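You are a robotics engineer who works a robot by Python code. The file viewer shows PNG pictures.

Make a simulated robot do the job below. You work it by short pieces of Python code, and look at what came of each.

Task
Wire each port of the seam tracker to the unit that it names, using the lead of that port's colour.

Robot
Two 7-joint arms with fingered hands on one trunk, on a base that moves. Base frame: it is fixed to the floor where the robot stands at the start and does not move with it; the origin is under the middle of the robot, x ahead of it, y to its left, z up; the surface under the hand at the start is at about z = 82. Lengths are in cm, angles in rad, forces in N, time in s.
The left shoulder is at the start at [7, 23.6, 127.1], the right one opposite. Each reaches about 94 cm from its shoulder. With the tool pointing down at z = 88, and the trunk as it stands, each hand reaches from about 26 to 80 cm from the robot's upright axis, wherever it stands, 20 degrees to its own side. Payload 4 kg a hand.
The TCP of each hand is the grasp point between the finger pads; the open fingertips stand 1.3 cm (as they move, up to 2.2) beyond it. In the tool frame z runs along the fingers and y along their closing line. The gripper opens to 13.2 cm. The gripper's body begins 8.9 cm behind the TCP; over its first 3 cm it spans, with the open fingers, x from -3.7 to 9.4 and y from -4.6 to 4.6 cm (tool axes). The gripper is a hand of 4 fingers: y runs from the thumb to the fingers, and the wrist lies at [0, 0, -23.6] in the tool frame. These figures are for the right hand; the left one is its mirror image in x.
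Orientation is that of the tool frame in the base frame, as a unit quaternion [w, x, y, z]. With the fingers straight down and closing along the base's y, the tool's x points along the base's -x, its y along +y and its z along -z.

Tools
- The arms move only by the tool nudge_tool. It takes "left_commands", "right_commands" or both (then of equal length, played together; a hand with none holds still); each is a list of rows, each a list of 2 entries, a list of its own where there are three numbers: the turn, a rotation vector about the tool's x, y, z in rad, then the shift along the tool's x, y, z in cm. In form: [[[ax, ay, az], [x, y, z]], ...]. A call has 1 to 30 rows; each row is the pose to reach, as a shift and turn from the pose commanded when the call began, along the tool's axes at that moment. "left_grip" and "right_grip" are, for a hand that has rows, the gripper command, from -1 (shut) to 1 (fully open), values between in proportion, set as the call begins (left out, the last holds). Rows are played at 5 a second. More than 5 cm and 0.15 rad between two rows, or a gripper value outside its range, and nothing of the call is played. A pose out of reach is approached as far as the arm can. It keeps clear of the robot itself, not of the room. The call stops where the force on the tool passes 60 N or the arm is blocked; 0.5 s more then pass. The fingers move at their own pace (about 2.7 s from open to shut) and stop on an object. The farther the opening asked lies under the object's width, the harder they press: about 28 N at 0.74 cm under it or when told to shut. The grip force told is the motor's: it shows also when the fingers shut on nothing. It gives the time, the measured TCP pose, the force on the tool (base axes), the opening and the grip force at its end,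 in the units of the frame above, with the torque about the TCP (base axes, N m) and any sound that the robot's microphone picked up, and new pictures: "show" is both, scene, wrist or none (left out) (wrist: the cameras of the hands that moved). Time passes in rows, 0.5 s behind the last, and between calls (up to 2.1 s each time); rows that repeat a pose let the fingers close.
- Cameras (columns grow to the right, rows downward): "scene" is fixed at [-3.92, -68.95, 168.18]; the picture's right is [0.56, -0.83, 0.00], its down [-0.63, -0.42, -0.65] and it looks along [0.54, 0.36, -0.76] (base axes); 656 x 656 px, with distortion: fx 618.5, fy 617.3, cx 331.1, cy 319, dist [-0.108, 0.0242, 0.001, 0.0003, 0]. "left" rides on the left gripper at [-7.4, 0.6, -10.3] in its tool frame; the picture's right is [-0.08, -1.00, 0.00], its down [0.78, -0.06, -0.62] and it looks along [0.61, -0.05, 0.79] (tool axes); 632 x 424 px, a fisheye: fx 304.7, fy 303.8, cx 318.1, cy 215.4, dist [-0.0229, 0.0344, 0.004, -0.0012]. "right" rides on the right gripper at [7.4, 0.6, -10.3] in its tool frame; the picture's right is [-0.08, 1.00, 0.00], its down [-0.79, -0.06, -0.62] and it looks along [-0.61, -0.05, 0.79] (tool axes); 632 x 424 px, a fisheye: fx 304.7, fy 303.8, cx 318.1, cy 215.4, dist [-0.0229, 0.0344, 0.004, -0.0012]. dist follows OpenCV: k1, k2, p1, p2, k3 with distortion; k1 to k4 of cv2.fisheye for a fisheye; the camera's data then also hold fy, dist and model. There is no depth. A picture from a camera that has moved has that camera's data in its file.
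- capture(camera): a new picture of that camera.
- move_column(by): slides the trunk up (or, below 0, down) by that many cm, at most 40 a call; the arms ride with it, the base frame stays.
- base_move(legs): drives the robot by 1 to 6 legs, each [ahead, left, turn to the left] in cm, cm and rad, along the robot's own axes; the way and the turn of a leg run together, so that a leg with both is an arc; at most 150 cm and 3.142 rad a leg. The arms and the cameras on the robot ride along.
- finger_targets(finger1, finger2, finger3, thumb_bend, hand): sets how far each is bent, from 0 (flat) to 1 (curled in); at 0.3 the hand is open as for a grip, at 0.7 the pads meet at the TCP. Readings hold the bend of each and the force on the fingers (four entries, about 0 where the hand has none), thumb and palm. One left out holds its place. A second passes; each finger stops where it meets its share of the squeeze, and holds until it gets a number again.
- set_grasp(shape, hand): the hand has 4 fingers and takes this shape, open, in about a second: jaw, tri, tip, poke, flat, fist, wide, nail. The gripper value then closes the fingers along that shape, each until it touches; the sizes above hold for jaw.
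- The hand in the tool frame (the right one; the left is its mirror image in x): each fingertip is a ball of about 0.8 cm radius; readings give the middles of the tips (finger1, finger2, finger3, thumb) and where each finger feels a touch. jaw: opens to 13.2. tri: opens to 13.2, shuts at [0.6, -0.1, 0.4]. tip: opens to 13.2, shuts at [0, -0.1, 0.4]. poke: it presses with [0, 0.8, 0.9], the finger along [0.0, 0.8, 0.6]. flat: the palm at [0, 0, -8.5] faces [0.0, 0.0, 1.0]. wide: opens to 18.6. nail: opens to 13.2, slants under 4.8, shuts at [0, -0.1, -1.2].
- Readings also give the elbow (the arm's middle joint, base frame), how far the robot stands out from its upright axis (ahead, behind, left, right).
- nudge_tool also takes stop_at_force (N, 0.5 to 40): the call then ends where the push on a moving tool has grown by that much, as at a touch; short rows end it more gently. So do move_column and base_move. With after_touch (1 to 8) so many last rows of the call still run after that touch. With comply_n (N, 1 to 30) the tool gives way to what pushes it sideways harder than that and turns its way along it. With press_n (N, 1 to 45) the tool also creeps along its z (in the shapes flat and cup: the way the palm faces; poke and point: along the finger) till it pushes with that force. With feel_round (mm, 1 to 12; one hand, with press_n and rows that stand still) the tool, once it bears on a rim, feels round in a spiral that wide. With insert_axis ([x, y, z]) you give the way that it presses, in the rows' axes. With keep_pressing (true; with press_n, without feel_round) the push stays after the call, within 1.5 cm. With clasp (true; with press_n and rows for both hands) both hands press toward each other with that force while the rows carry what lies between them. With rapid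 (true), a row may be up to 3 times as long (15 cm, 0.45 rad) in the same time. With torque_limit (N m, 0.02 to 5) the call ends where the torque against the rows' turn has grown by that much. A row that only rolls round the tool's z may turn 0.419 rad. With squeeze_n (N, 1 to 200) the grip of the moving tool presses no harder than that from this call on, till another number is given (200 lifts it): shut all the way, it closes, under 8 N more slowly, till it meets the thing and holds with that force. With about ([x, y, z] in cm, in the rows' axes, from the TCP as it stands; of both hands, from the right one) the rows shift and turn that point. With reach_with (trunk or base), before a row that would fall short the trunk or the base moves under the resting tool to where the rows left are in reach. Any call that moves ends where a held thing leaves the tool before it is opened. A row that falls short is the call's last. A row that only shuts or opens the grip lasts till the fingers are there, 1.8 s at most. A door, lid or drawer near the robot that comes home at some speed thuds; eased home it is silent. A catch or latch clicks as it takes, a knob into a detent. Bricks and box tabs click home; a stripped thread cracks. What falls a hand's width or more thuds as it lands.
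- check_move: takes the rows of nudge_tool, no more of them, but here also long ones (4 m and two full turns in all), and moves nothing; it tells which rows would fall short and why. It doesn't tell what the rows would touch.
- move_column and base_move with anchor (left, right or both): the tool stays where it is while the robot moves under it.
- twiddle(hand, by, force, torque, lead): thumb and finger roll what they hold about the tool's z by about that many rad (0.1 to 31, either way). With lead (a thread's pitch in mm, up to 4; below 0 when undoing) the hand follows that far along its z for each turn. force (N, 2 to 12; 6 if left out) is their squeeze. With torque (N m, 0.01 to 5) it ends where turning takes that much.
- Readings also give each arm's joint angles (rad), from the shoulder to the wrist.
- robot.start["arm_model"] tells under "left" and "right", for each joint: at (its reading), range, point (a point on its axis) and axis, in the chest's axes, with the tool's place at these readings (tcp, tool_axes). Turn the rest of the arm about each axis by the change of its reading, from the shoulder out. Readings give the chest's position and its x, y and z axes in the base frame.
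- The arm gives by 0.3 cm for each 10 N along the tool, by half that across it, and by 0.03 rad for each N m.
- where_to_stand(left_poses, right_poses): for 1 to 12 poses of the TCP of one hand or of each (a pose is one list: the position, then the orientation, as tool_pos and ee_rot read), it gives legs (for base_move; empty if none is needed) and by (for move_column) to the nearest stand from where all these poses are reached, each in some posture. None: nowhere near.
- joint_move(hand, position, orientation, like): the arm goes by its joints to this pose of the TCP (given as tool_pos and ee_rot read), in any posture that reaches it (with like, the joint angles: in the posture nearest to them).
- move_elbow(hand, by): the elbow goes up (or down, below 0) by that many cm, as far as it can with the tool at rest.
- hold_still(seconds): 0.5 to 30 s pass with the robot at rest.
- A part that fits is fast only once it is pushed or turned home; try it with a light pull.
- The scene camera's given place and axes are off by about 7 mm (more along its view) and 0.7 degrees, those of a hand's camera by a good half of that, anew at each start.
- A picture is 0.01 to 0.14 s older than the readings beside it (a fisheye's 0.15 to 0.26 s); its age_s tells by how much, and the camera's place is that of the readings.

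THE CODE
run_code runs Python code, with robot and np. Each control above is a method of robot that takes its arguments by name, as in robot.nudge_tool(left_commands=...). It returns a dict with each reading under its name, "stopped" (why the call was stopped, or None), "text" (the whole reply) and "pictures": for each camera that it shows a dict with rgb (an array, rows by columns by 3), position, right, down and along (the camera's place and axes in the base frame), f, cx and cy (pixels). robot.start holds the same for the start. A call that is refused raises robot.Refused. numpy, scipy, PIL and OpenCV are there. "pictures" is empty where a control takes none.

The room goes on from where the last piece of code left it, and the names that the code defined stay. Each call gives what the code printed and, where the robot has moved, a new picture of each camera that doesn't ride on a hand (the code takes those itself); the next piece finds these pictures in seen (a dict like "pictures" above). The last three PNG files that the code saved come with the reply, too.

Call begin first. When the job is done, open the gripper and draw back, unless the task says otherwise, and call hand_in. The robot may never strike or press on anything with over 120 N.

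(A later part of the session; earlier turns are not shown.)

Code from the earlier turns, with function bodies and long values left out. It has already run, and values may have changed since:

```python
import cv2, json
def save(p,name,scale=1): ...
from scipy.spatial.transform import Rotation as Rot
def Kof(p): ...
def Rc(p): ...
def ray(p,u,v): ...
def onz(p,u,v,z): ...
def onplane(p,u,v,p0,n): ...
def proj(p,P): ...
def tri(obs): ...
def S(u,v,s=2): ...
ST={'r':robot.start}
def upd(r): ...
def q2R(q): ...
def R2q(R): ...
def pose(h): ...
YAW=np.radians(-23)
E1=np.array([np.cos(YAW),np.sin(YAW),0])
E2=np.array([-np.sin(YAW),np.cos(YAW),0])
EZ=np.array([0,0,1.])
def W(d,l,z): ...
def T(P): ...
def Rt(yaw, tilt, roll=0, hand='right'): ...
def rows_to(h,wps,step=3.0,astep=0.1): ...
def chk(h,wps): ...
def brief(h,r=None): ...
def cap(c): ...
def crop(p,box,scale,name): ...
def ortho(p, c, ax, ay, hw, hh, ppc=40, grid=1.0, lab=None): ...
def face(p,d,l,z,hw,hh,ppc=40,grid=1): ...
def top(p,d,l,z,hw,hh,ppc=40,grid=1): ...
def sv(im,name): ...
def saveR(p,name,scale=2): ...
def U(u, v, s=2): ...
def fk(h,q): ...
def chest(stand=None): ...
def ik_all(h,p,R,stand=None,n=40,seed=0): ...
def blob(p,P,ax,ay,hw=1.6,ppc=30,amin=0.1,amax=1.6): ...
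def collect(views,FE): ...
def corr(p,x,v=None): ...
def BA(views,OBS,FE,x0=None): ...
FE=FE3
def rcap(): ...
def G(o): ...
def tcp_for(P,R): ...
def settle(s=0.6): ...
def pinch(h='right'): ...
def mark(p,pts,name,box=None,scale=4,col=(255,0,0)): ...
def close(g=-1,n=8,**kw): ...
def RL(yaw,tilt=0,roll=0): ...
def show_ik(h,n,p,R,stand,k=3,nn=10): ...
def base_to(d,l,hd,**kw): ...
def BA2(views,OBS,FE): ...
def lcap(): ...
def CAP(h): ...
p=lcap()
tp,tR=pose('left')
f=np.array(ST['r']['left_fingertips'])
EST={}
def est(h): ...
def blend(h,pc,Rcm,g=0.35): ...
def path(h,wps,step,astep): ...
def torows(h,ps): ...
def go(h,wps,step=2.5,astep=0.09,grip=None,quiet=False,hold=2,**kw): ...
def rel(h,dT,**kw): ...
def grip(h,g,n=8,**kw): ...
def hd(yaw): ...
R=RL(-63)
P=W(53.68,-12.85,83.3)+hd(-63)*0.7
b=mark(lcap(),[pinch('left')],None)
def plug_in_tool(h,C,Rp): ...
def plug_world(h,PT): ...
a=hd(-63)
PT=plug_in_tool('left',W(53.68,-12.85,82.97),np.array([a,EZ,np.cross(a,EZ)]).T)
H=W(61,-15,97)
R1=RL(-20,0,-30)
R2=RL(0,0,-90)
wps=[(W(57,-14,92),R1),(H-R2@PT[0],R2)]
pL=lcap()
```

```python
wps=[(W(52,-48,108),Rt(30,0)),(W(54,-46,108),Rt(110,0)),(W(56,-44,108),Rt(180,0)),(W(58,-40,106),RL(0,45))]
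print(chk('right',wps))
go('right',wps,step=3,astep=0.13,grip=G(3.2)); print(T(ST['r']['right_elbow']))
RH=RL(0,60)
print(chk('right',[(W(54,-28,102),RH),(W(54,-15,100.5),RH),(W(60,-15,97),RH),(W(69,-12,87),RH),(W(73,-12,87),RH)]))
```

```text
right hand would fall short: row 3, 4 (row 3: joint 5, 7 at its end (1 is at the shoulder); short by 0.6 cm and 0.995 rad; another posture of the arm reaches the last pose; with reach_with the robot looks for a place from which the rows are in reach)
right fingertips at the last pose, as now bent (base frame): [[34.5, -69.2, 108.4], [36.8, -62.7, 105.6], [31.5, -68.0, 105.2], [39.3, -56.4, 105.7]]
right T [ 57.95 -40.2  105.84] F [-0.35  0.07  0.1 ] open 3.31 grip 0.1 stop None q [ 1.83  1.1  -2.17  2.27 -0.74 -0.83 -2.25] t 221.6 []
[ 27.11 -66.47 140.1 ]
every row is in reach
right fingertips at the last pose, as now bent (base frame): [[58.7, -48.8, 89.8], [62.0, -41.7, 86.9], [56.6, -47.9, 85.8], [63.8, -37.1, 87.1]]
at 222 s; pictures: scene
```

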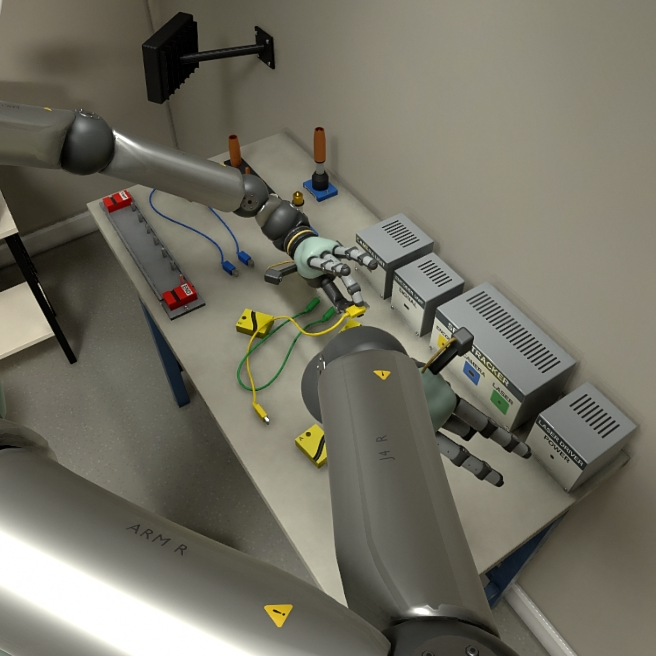

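```python
def safe(h,wps,**kw):
    if isinstance(wps,tuple): wps=[wps]
    t=chk(h,[(est(h)[0] if p is None else p,est(h)[1] if R is None else R) for p,R in wps])
    if not t.startswith('every row'):
        print('NOT MOVED:',t); raise RuntimeError('reach')
    return go(h,wps,**kw)
C,Rp=plug_world('left',PT); print(T(C))
Pg=C-Rp[:,0]*0.7
safe('right',[(W(54,-28,102),RH),(tcp_for(Pg-RH[:,2]*5,RH),RH)],step=2,stop_at_force=6); settle()
pR=rcap(); pL=lcap()
def box_pts(C,Rp,L=2.65,Wd=1.6,Th=1.0):
    return [C+Rp@np.array([x*L/2,y*Wd/2,z*Th/2]) for x in (-1,1) for y in (-1,1) for z in (-1,1)]
def markU(p,pts,name,box=None,scale=4,col=(255,0,0)):
    im=p['rgb'].copy()
    if box is None: box=(200,80,430,280)
    im=cv2.resize(im[box[1]:box[3],box[0]:box[2]],None,fx=scale,fy=scale,interpolation=cv2.INTER_CUBIC)
    for P in pts:
        u,v=proj(p,P); u=(u-box[0]+.5)*scale-.5; v=(v-box[1]+.5)*scale-.5
        cv2.circle(im,(int(round(u)),int(round(v))),2,col,-1)
    if name: sv(im,name)
    return im
C,Rp=plug_world('left',PT)
save(pR,'a.png',2)
sv(np.hstack([markU(pR,box_pts(C,Rp),None,box=(240,130,400,290),scale=5),mark(pL,box_pts(C,Rp),None,box=(240,190,400,350),scale=5)]),'b.png')
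```

```text
[ 61.01 -14.95  96.98]
right T [ 55.79 -14.94  99.71] F [-0.06  0.41  0.2 ] open 3.31 grip 0.1 stop None q [ 1.18  0.44 -1.88  2.04 -0.32 -1.59 -2.54] t 233.7 []
at 234 s; pictures: scene, a.png, b.png
```

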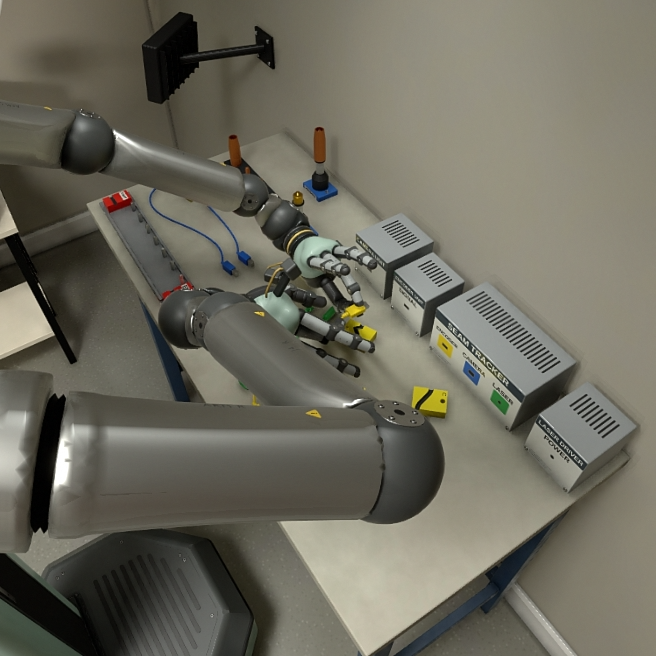

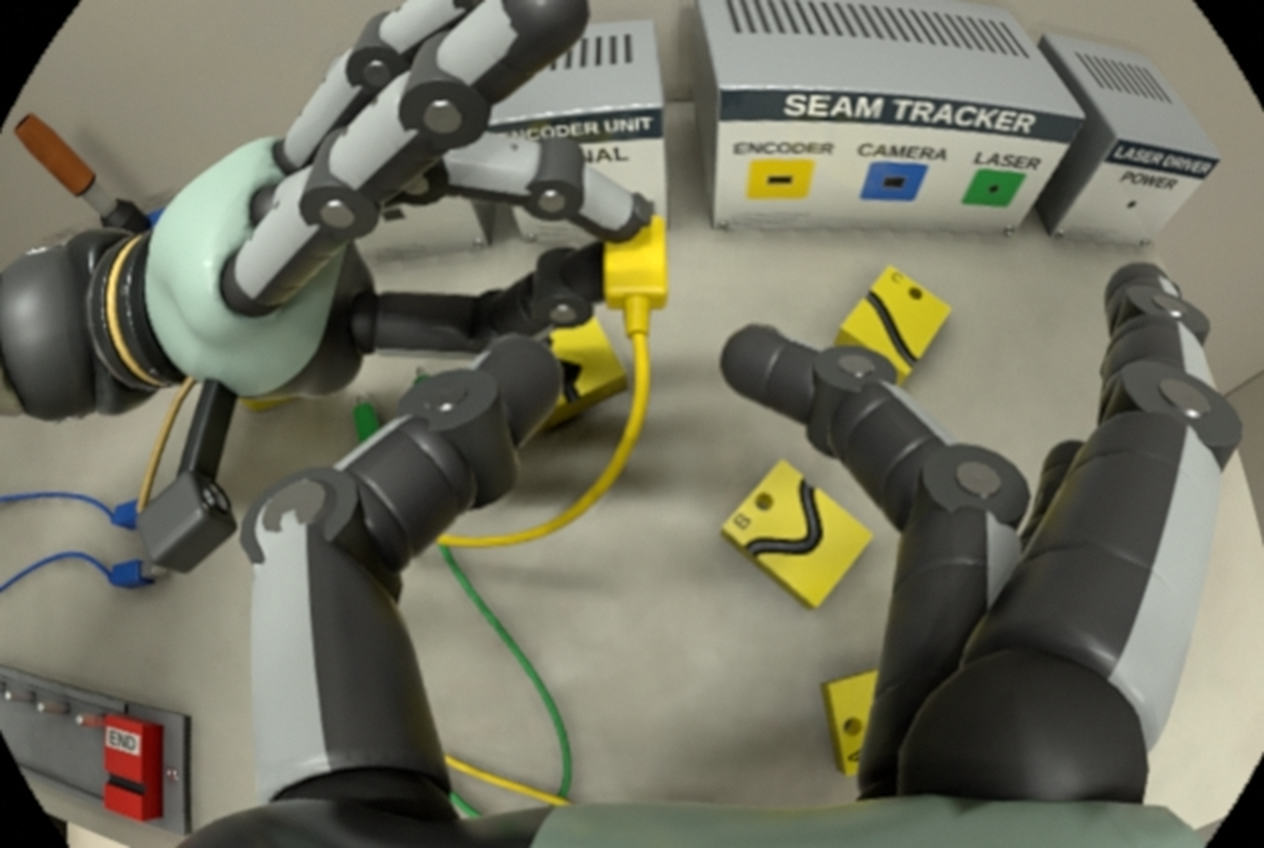

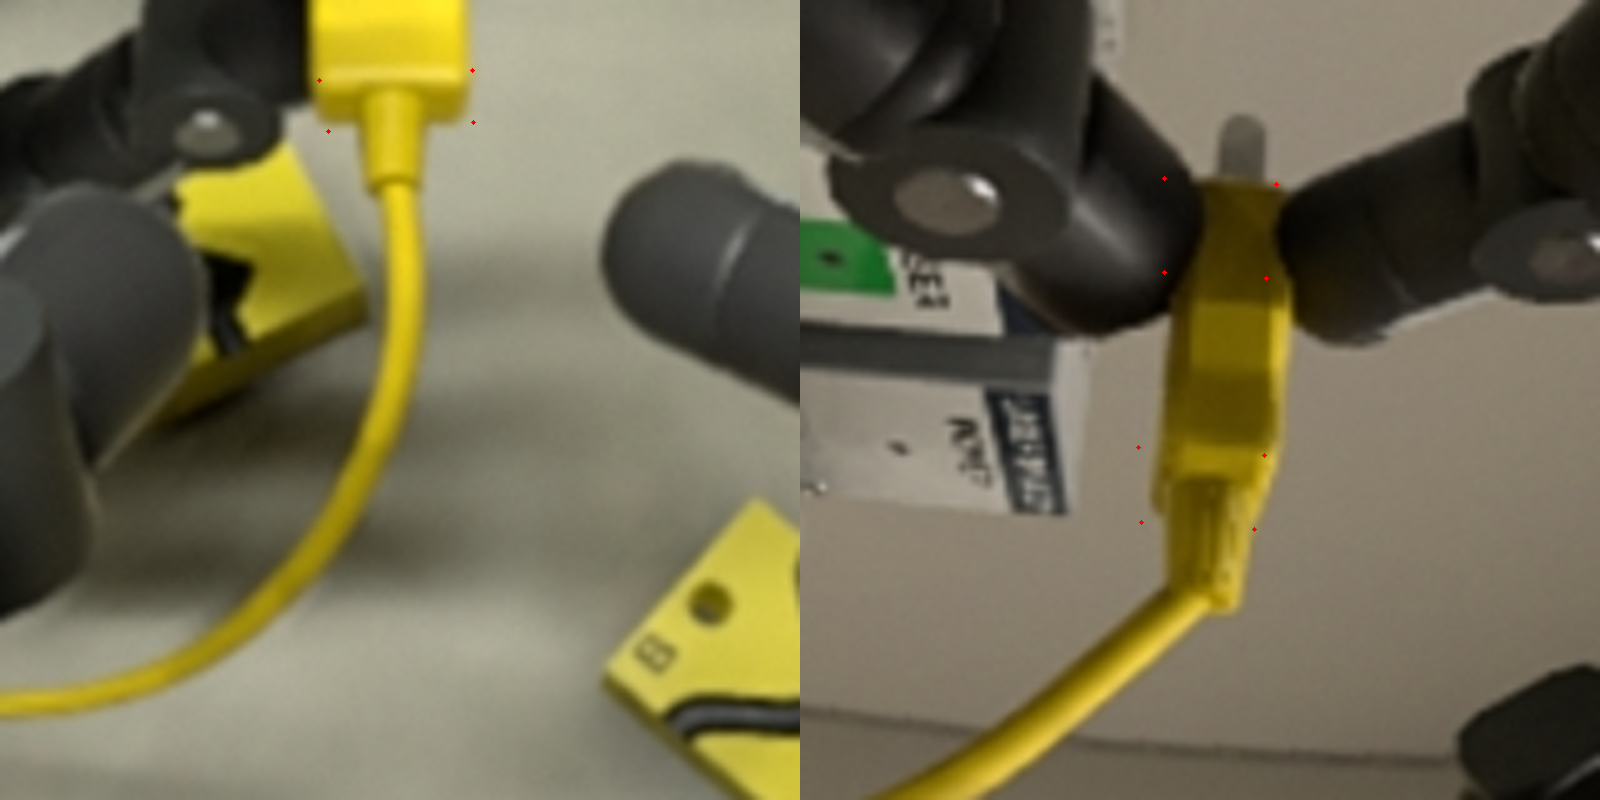

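```python
def sidev(p,d,l,z,hw,hh,ppc=75,grid=1): return ortho(p,W(d,l,z),E1,EZ,hw,hh,ppc,grid)
sv(np.hstack([top(pR,61,-15,97.55,3,3,100),sidev(pL,61,-14.15,97,3,3,100)]),'a.png')
Pg=W(60.33,-14.9,97.05)
go('right',(tcp_for(Pg-RH[:,2]*2,RH),RH),step=0.8,grip=G(2.9),stop_at_force=3)
go('right',(tcp_for(Pg,RH),RH),step=0.4,stop_at_force=2.5); settle()
print(T(pinch()),ST['r']['right_finger forces'],ST['r']['left_finger forces'],ST['r']['right_fingertips'])
pR=rcap(); pL=lcap(); tp,tR=est('right'); f=[tp+tR@x for x in np.array(ST['r']['right_fingertips'])]
sv(np.hstack([markU(pR,[pinch()]+f,None,box=(230,110,410,270),scale=4),mark(pL,[pinch()]+f,None,box=(230,180,410,340),scale=4)]),'b.png')
```

```text
right T [ 58.22 -15.16  98.32] F [-0.04  0.09  0.2 ] open 2.93 grip 0.1 stop None q [ 1.21  0.41 -1.92  1.95 -0.32 -1.51 -2.5 ] t 236.0 []
right T [ 59.92 -15.09  97.31] F [-0.17  0.15  0.5 ] open 2.93 grip 0.0 stop None q [ 1.24  0.39 -1.96  1.89 -0.32 -1.46 -2.47] t 237.8 []
[ 60.27 -15.09  97.08] [0.0, 0.0, 0.1, 0.1, 0.0, 0.0] [0.1, 10.3, 0.0, 0.0, 10.3, 0.0] [[2.34, 10.28, -1.3], [-0.02, 2.3, 0.54], [-2.29, 10.25, -1.17], [-0.01, -2.3, 0.29]]
at 238 s; pictures: scene, a.png, b.png
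```

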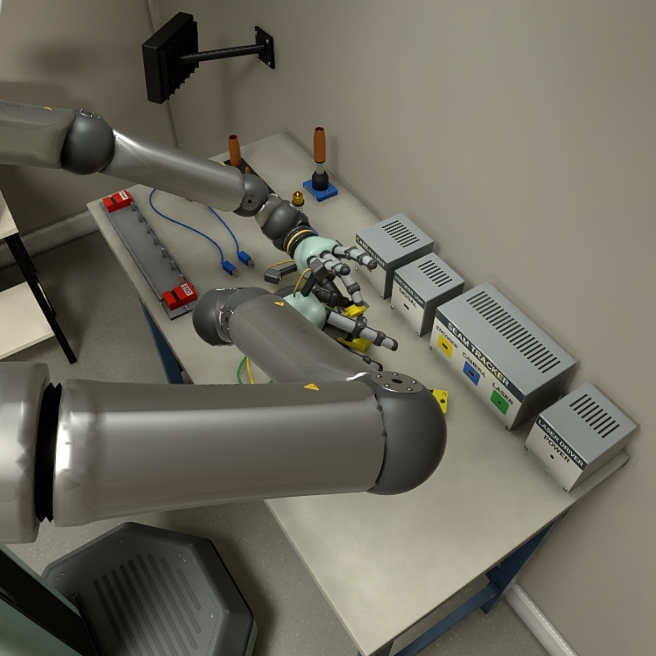

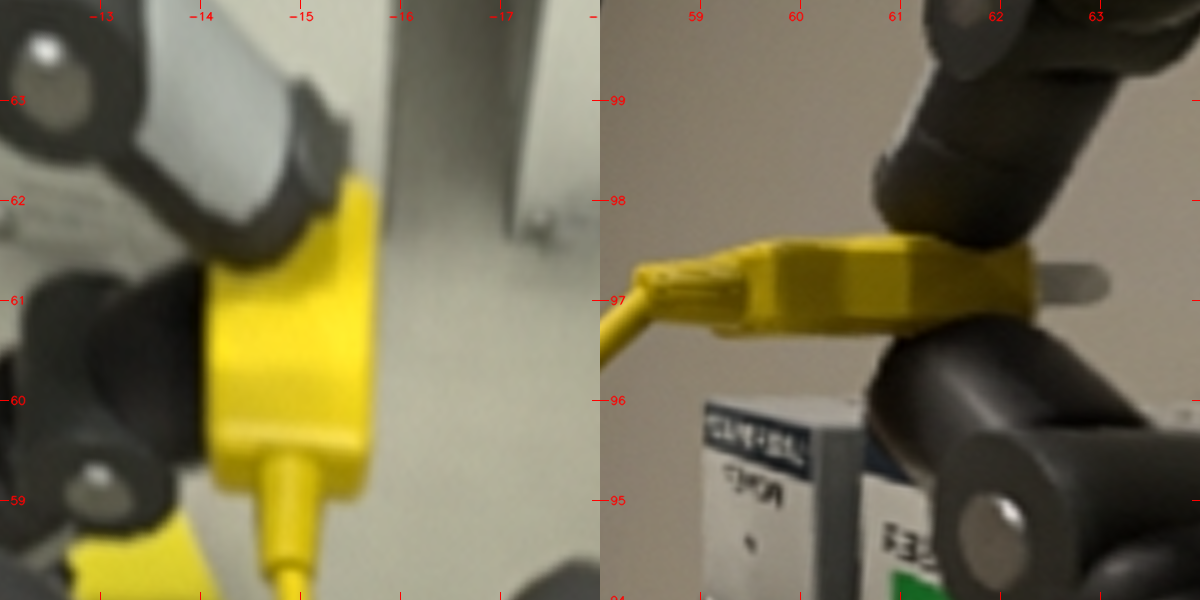

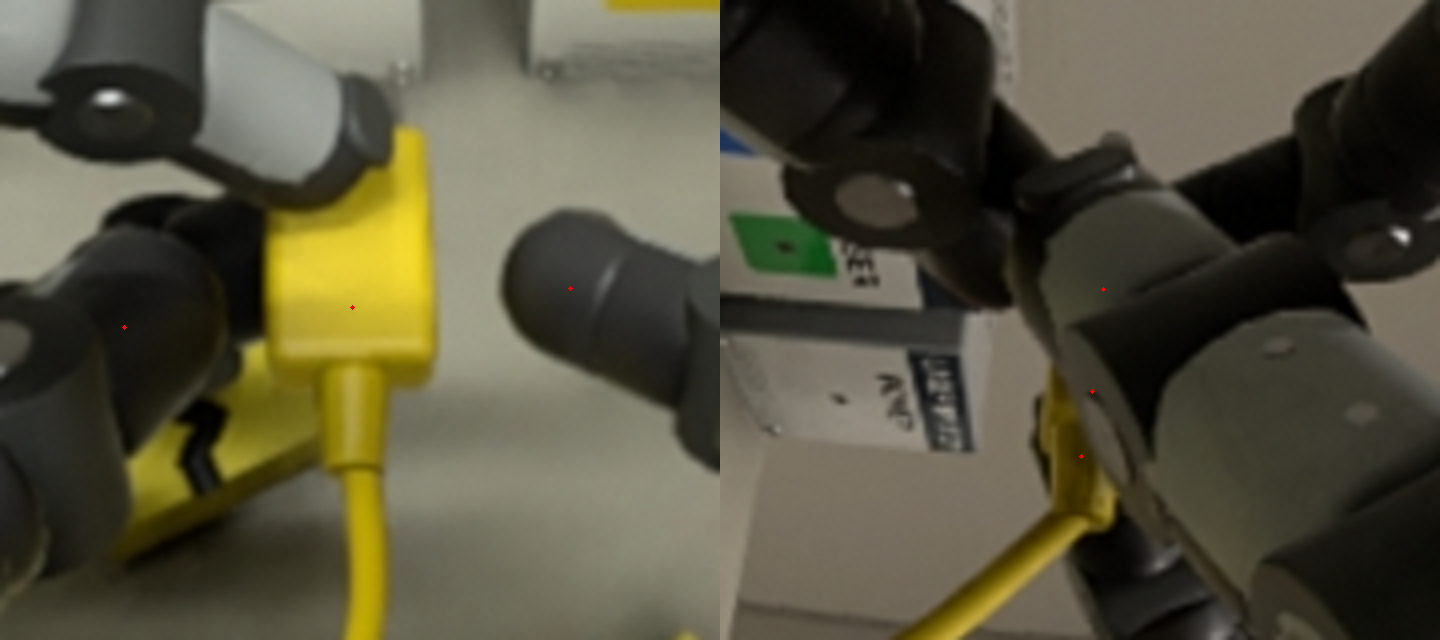

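```python
rel('right',(0.05,0.2,0.03),step=0.3)
r=grip('right',-1,n=10,squeeze_n=20); print(r['left_finger forces'],T(r['left_force']))
a=markU(rcap(),[pinch()],None,box=(230,110,410,270),scale=4)
sv(a,'a.png')
```

```text
right T [ 59.87 -14.76  97.17] F [-0.04  0.09  0.5 ] open 2.93 grip 0.1 stop None q [ 1.23  0.38 -1.95  1.88 -0.32 -1.46 -2.47] t 239.1 []
right T [ 59.9  -14.8   97.15] F [ 0.9  -0.59  0.3 ] open 1.42 grip 20.3 stop None q [ 1.24  0.38 -1.97  1.88 -0.31 -1.46 -2.46] t 242.3 []
[[2.31, 7.79, 0.29], [0.01, 1.37, 0.51], [-2.28, 7.82, 0.39], [0.02, -1.4, 0.2]] [0.1, 18.3, 0.1, 0.0, 17.6, 0.1] [None, [-0.01, 0.96, 0.46], None, [0.07, -0.71, 0.28]]
[0.1, 10.7, 0.0, 0.0, 10.3, 0.0] [-2.09 -0.45  0.3 ]
at 242 s; pictures: scene, a.png
```

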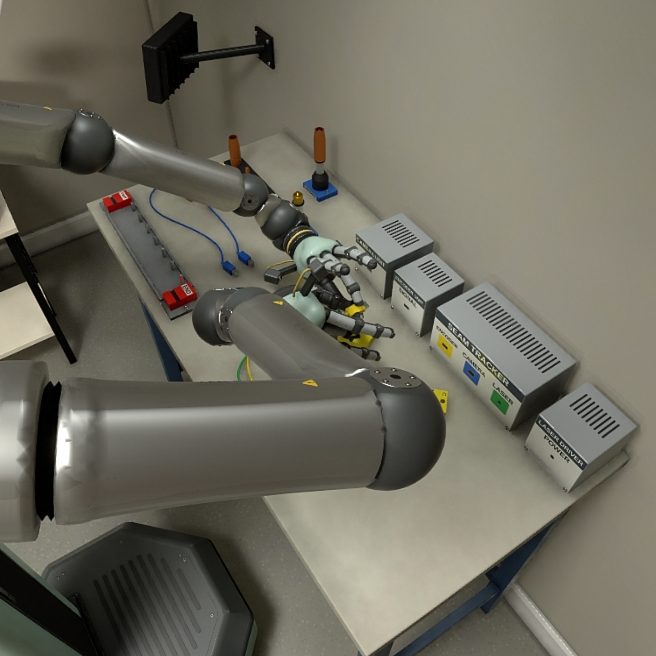

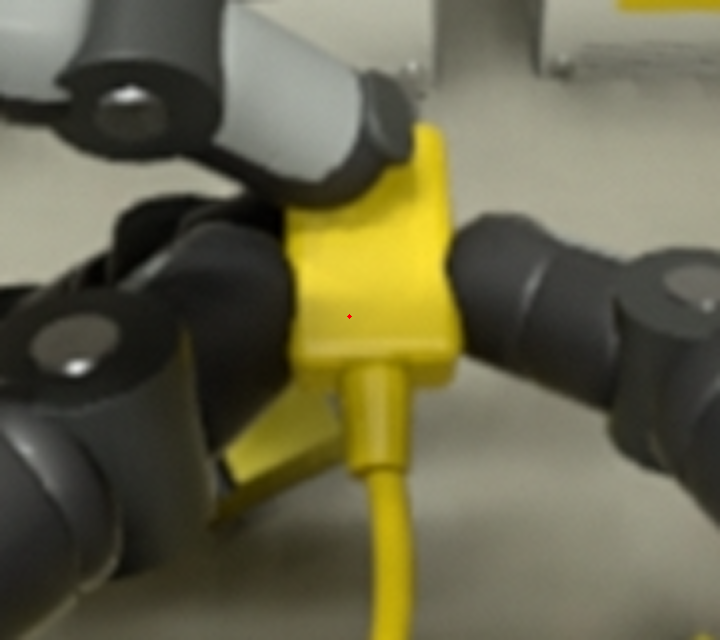

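```python
grip('left',G(3.6),n=8)
rel('left',(1.5,4.5,0),step=0.8,stop_at_force=4)
r=upd(robot.finger_targets(finger1=0,finger3=0,hand='right')); settle(1.0); print(ST['r']['right_fingertips'],ST['r']['right_finger forces'],ST['r'].get('right_touch'))
pR=rcap(); pL=lcap()
sv(np.hstack([top(pR,61,-15,97.55,3,3,100),sidev(pL,61,-14.15,97,3,3,100)]),'a.png'); saveR(pL,'b.png',1.5)
```

```text
left T [ 61.56 -14.23  97.1 ] F [ 0.21  0.52 -0.3 ] open 3.54 grip 0.0 stop None q [ 0.9   0.43 -1.43  0.89 -0.31  1.11  0.68] t 245.9 []
[[-2.31, 10.33, -1.36], [-0.03, 2.57, 0.53], [2.24, 10.2, -1.21], [0.0, -2.77, 0.4]] [0.1, 0.0, 0.1, 0.0, 0.0, 0.1] None
left T [63.23 -9.79 97.15] F [ 0.26 -0.11 -0.6 ] open 3.56 grip 0.1 stop None q [ 0.93  0.44 -1.46  0.78 -0.32  1.23  0.68] t 248.4 []
[[2.29, 10.19, -1.32], [-0.05, 1.4, 0.52], [-2.29, 10.25, -1.31], [0.07, -1.4, 0.35]] [0.0, 17.8, 0.1, 0.1, 17.9, 0.0] [None, [-0.01, 0.92, 0.44], None, [-0.01, -0.8, 0.26]]
at 250 s; pictures: scene, a.png, b.png
```

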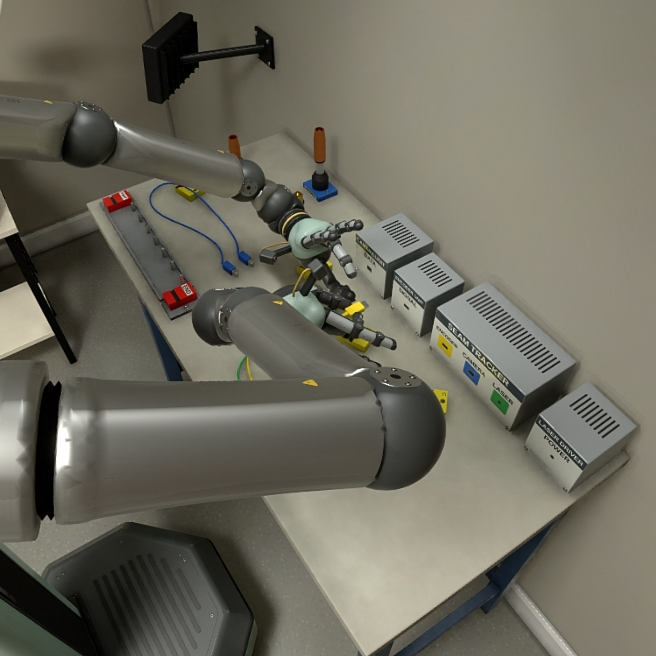

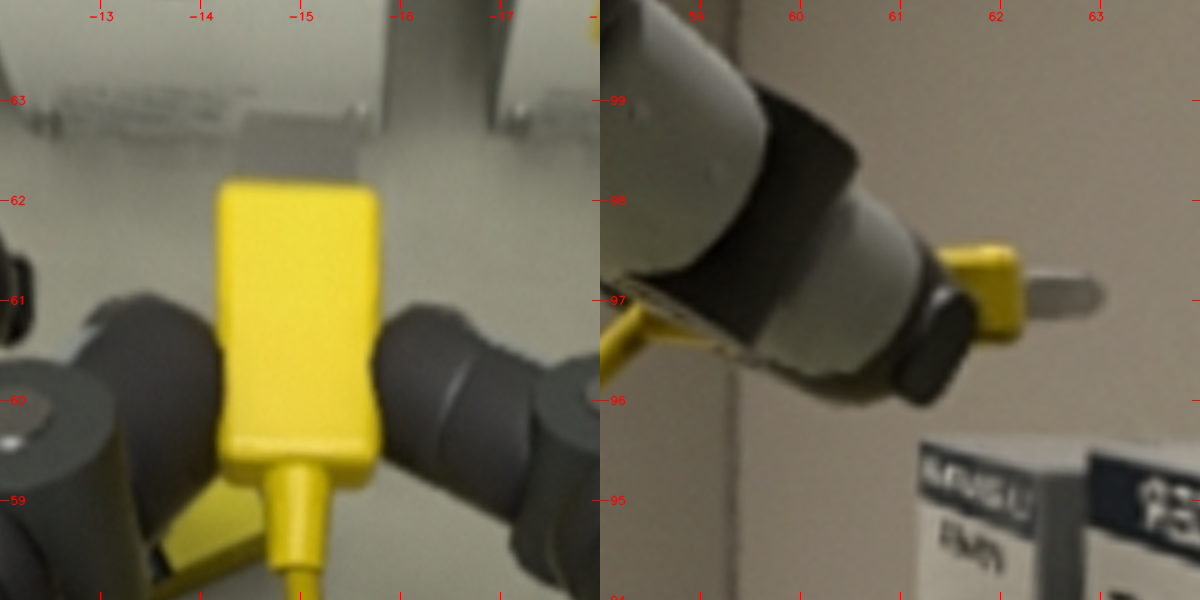

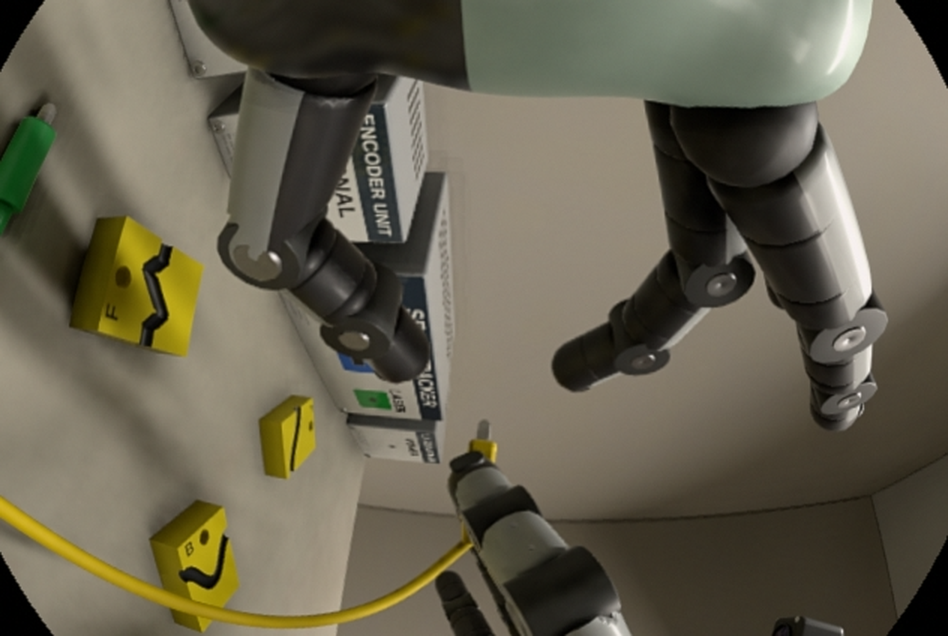

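```python
TIP=plug_in_tool('right',W(63.1,-15.0,97.06),np.array([E1,E2,EZ]).T); print(TIP[0])
safe('left',[(W(62,2,101),RL(0,0,-80)),(W(62,6,102),RL(-40,10,-35)),(W(64,5,96),RL(-85,15))],step=2,astep=0.09,grip=G(7))
def tip_to(P,R=None,h='right'):
    R=est(h)[1] if R is None else R
    return (P-R@TIP[0],R)
port=FE['sig']
safe('right',[tip_to(port-E1*6+EZ*4,RH),tip_to(port-E1*1.5,RH)],step=1.0,stop_at_force=4); settle()
pR=rcap(); pL=lcap()
save(pR,'a.png',2)
tipw=plug_world('right',TIP)[0]; print(T(tipw),T(port))
sv(np.hstack([top(pR,72.5,-12,86.9,3,3,100),sidev(pL,72.5,-11.4,87,3,3,100)]),'b.png')
```

```text
[1.4  0.2  2.83]
left T [64.11  5.13 95.99] F [-0.31 -1.33 -0.4 ] open 6.93 grip 0.1 stop None q [ 1.73  0.51 -2.23  1.37 -0.78  0.38 -0.54] t 257.1 []
right T [ 69.92 -11.68  86.88] F [-0.22  0.78  0.9 ] open 10.5 grip 17.8 stop None q [ 1.18  0.12 -2.13  1.26 -0.11 -1.1  -2.48] t 263.6 []
[ 73.07 -11.97  86.7 ] [ 74.57 -12.01  86.7 ]
at 264 s; pictures: scene, a.png, b.png
```

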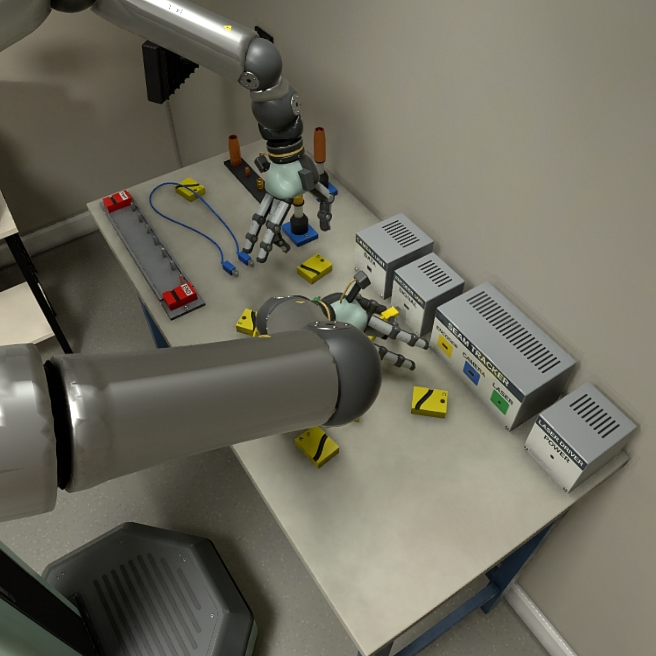

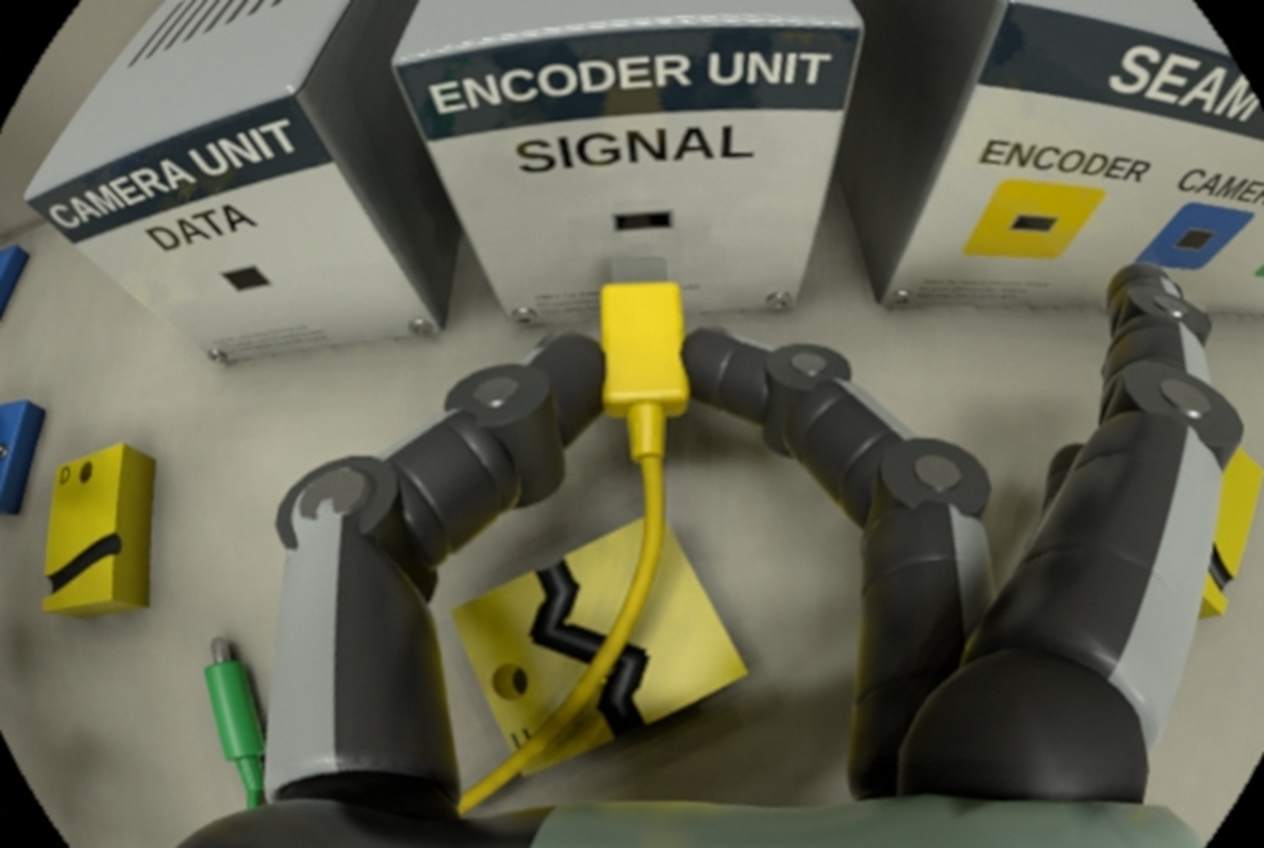

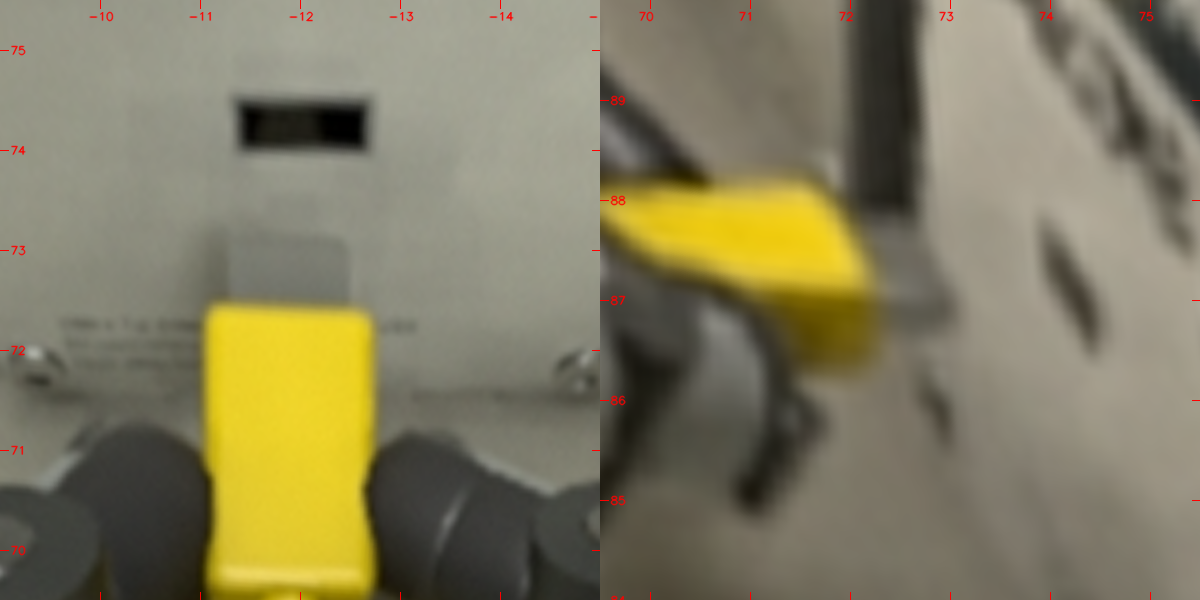

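```python
def tip_adj(dT=(0,0,0),roll=0,pitch=0,yaw=0,h='right',**kw):
    P=plug_world(h,TIP)[0]+W(*dT); R=Rot.from_rotvec(np.radians(E1*roll-E2*pitch+EZ*yaw)).as_matrix()@est(h)[1]
    return go(h,tip_to(P,R,h),**kw)
def look(l,name='b.png',z=86.9,dl=0.6):
    global pR,pL
    pR=rcap(); pL=lcap()
    sv(np.hstack([top(pR,73,l,z,2.5,2.5,120),sidev(pL,73,l+dl,87,2.5,2.5,120)]),name)
tip_adj((1.0,-0.15,-0.04),roll=-3.5,step=0.3,astep=0.02,stop_at_force=3); settle(); look(-12,'a.png')
tip_adj((0.9,0,0),step=0.1,stop_at_force=3); settle(); print(T(plug_world('right',TIP)[0]),T(ST['r']['right_mean force'])); look(-12,'b.png')
```

```text
right T [ 71.06 -11.91  86.9 ] F [-0.46 -0.2  -0.6 ] open 10.5 grip 17.6 stop None q [ 1.17  0.09 -2.11  1.21 -0.17 -1.09 -2.5 ] t 265.6 []
right T [ 71.36 -11.89  86.76] F [-1.17 -0.82 -0.3 ] open 10.5 grip 18.0 stop stopped in row 8 (right hand): the force on the tool changed by as much as was asked; the commanded pose now lies on the row's line, as far along as the tool got q [ 1.17  0.09 -2.11  1.19 -0.17 -1.08 -2.5 ] t 268.3 []
[ 74.51 -12.09  86.56] [-2.13 -0.17  0.13]
at 269 s; pictures: scene, a.png, b.png
```

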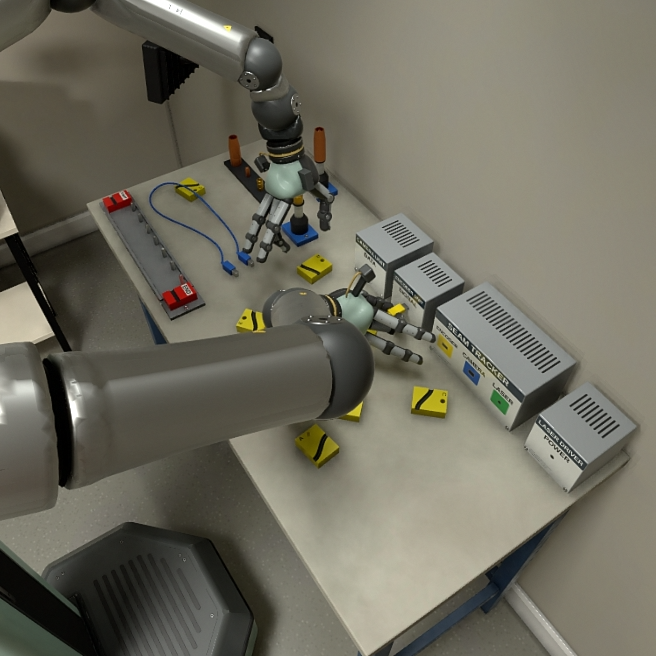

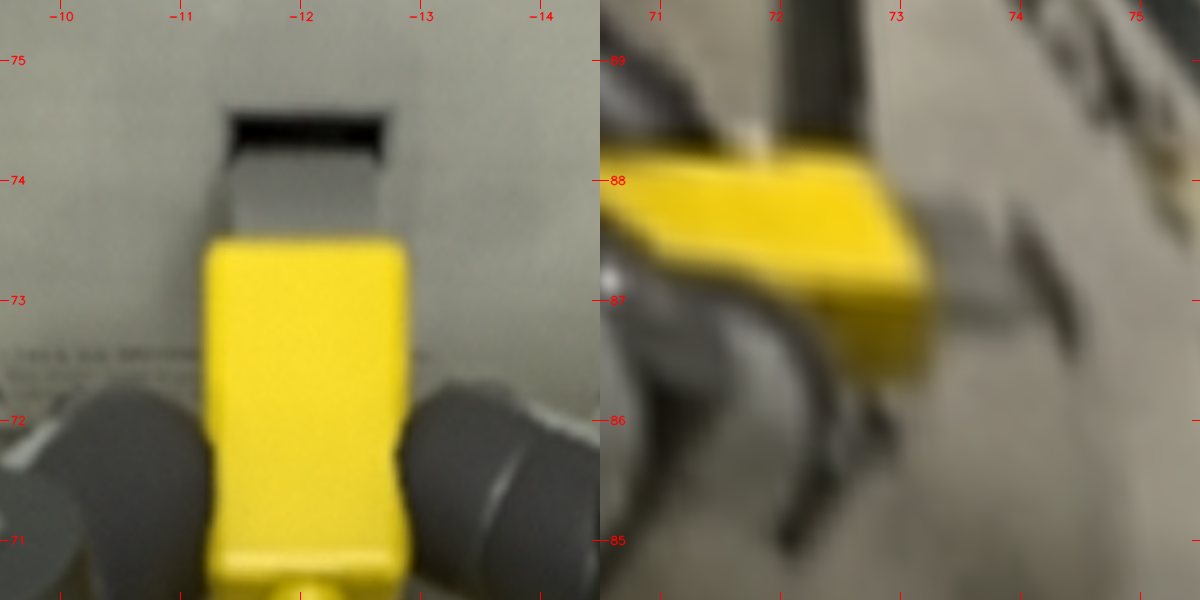

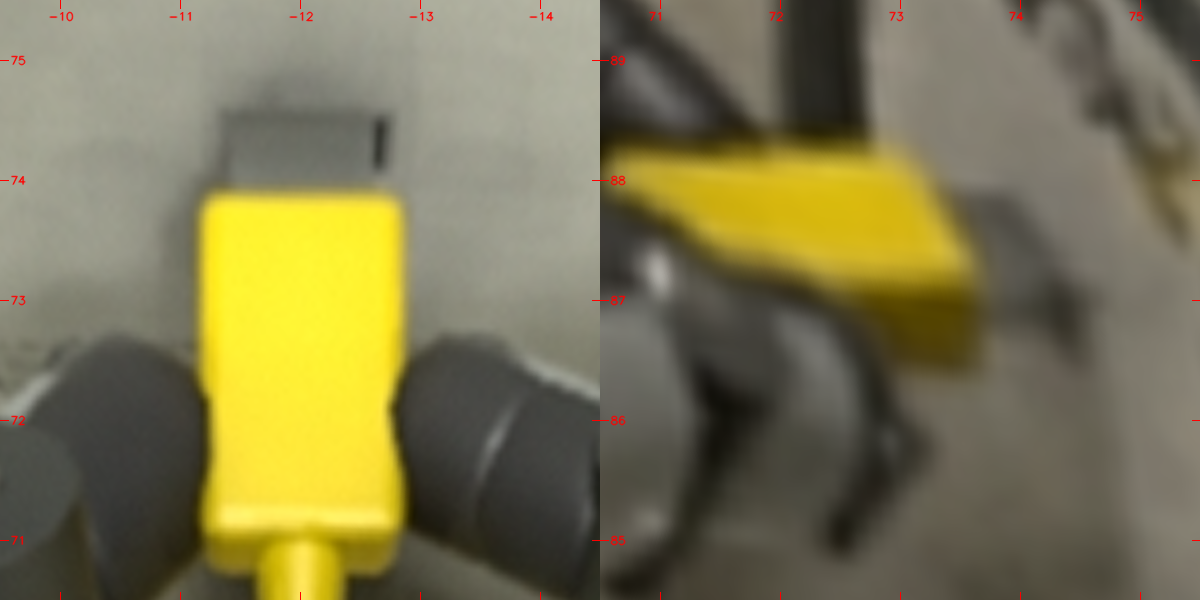

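```python
tip_adj((-0.25,-0.05,-0.16),step=0.15); settle(); look(-12,'a.png')
tip_adj((1.0,0,0),step=0.1,stop_at_force=4); settle(); print(T(plug_world('right',TIP)[0]),T(ST['r']['right_mean force'])); look(-12,'b.png')
```

```text
right T [ 71.16 -11.99  86.7 ] F [-0.23  0.55  0.1 ] open 10.5 grip 17.7 stop None q [ 1.17  0.09 -2.11  1.2  -0.16 -1.08 -2.5 ] t 270.0 []
right T [ 71.47 -11.91  86.79] F [-2.17 -0.27 -0.4 ] open 10.5 grip 17.6 stop stopped in row 8 (right hand): the force on the tool changed by as much as was asked; the commanded pose now lies on the row's line, as far along as the tool got q [ 1.17  0.08 -2.11  1.18 -0.17 -1.07 -2.5 ] t 272.6 []
[ 74.62 -12.11  86.59] [-2.56 -0.39  0.52]
at 273 s; pictures: scene, a.png, b.png
```

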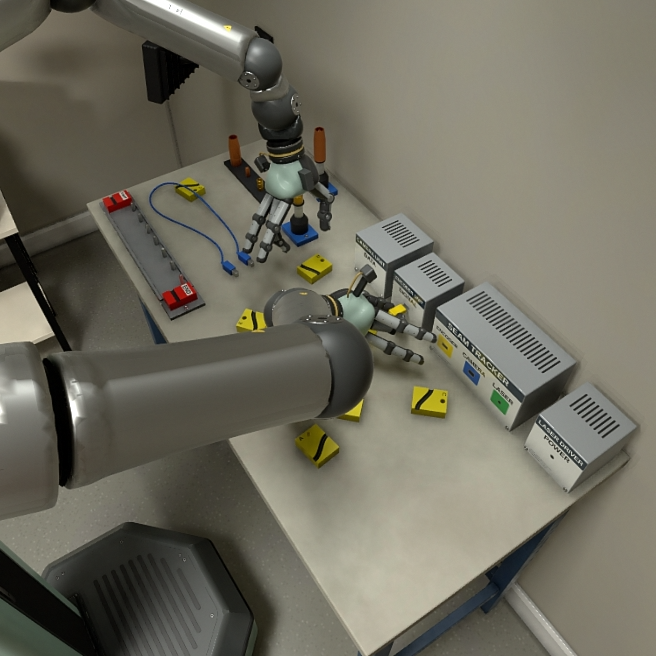

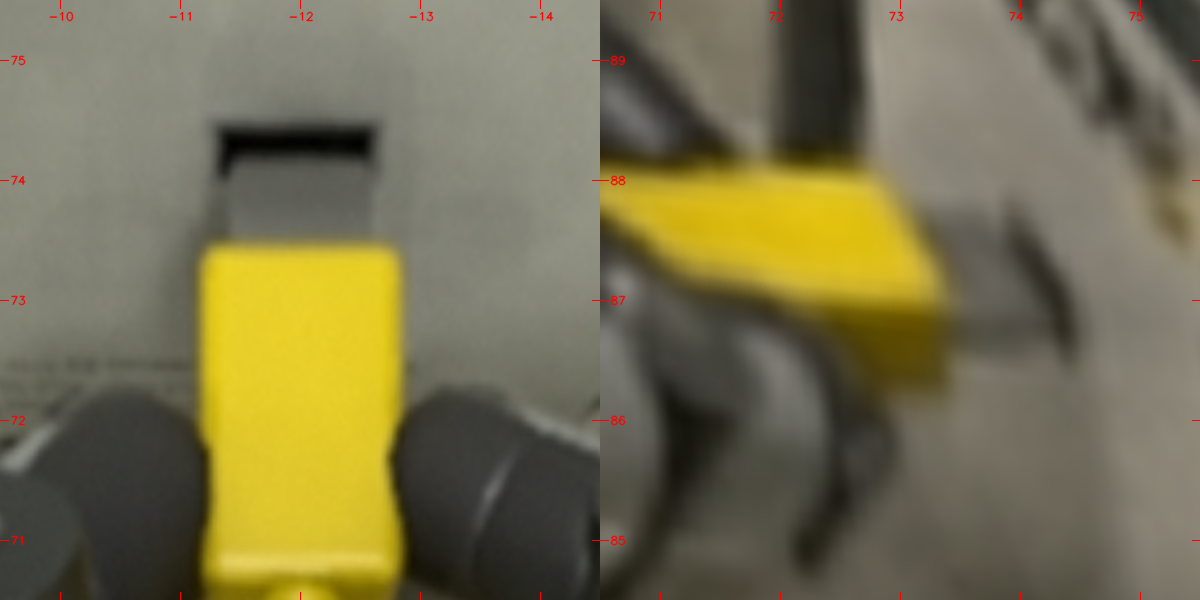

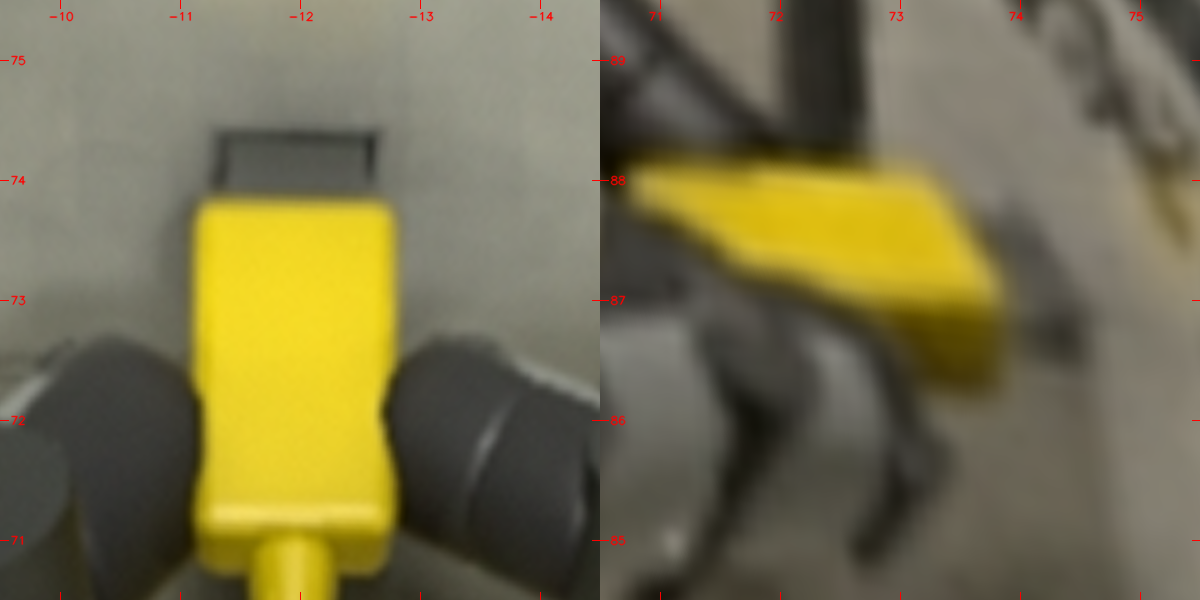

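```python
for i in range(3):
    r=tip_adj((0.3,0,0),step=0.1,stop_at_force=12,hold=3); print(T(plug_world('right',TIP)[0]),T(r['right_mean force']) if 'right_mean force' in r else None,r['right_finger forces'],[l for l in r['text'].split('\n') if 'sound' in l or 'click' in l or 'hear' in l])
    if r['stopped']: break
look(-12,'b.png')
```

```text
right T [ 71.71 -11.93  86.7 ] F [-6.99  0.08  0.4 ] open 10.5 grip 18.4 stop None q [ 1.17  0.08 -2.11  1.17 -0.17 -1.06 -2.5 ] t 274.6 []
[ 74.9  -12.12  86.56] [-5.67 -0.23  0.1 ] [0.1, 18.6, 0.0, 0.0, 18.2, 0.0] []
right T [ 71.78 -11.84  86.72] F [-8.63 -1.16  0.3 ] open 10.49 grip 19.1 stop None q [ 1.17  0.07 -2.11  1.16 -0.17 -1.06 -2.5 ] t 276.0 []
[ 75.11 -12.09  86.55] [-8.82 -1.19 -0.21] [0.0, 19.6, 0.0, 0.1, 18.0, 0.0] []
right T [ 71.95 -11.84  86.59] F [-10.77  -0.99   0.2 ] open 10.5 grip 20.0 stop None q [ 1.17  0.07 -2.11  1.16 -0.17 -1.05 -2.5 ] t 277.6 []
[ 75.3  -12.07  86.49] [-11.14  -0.7    0.13] [0.0, 20.0, 0.0, 0.0, 18.8, 0.0] []
at 278 s; pictures: scene, b.png
```

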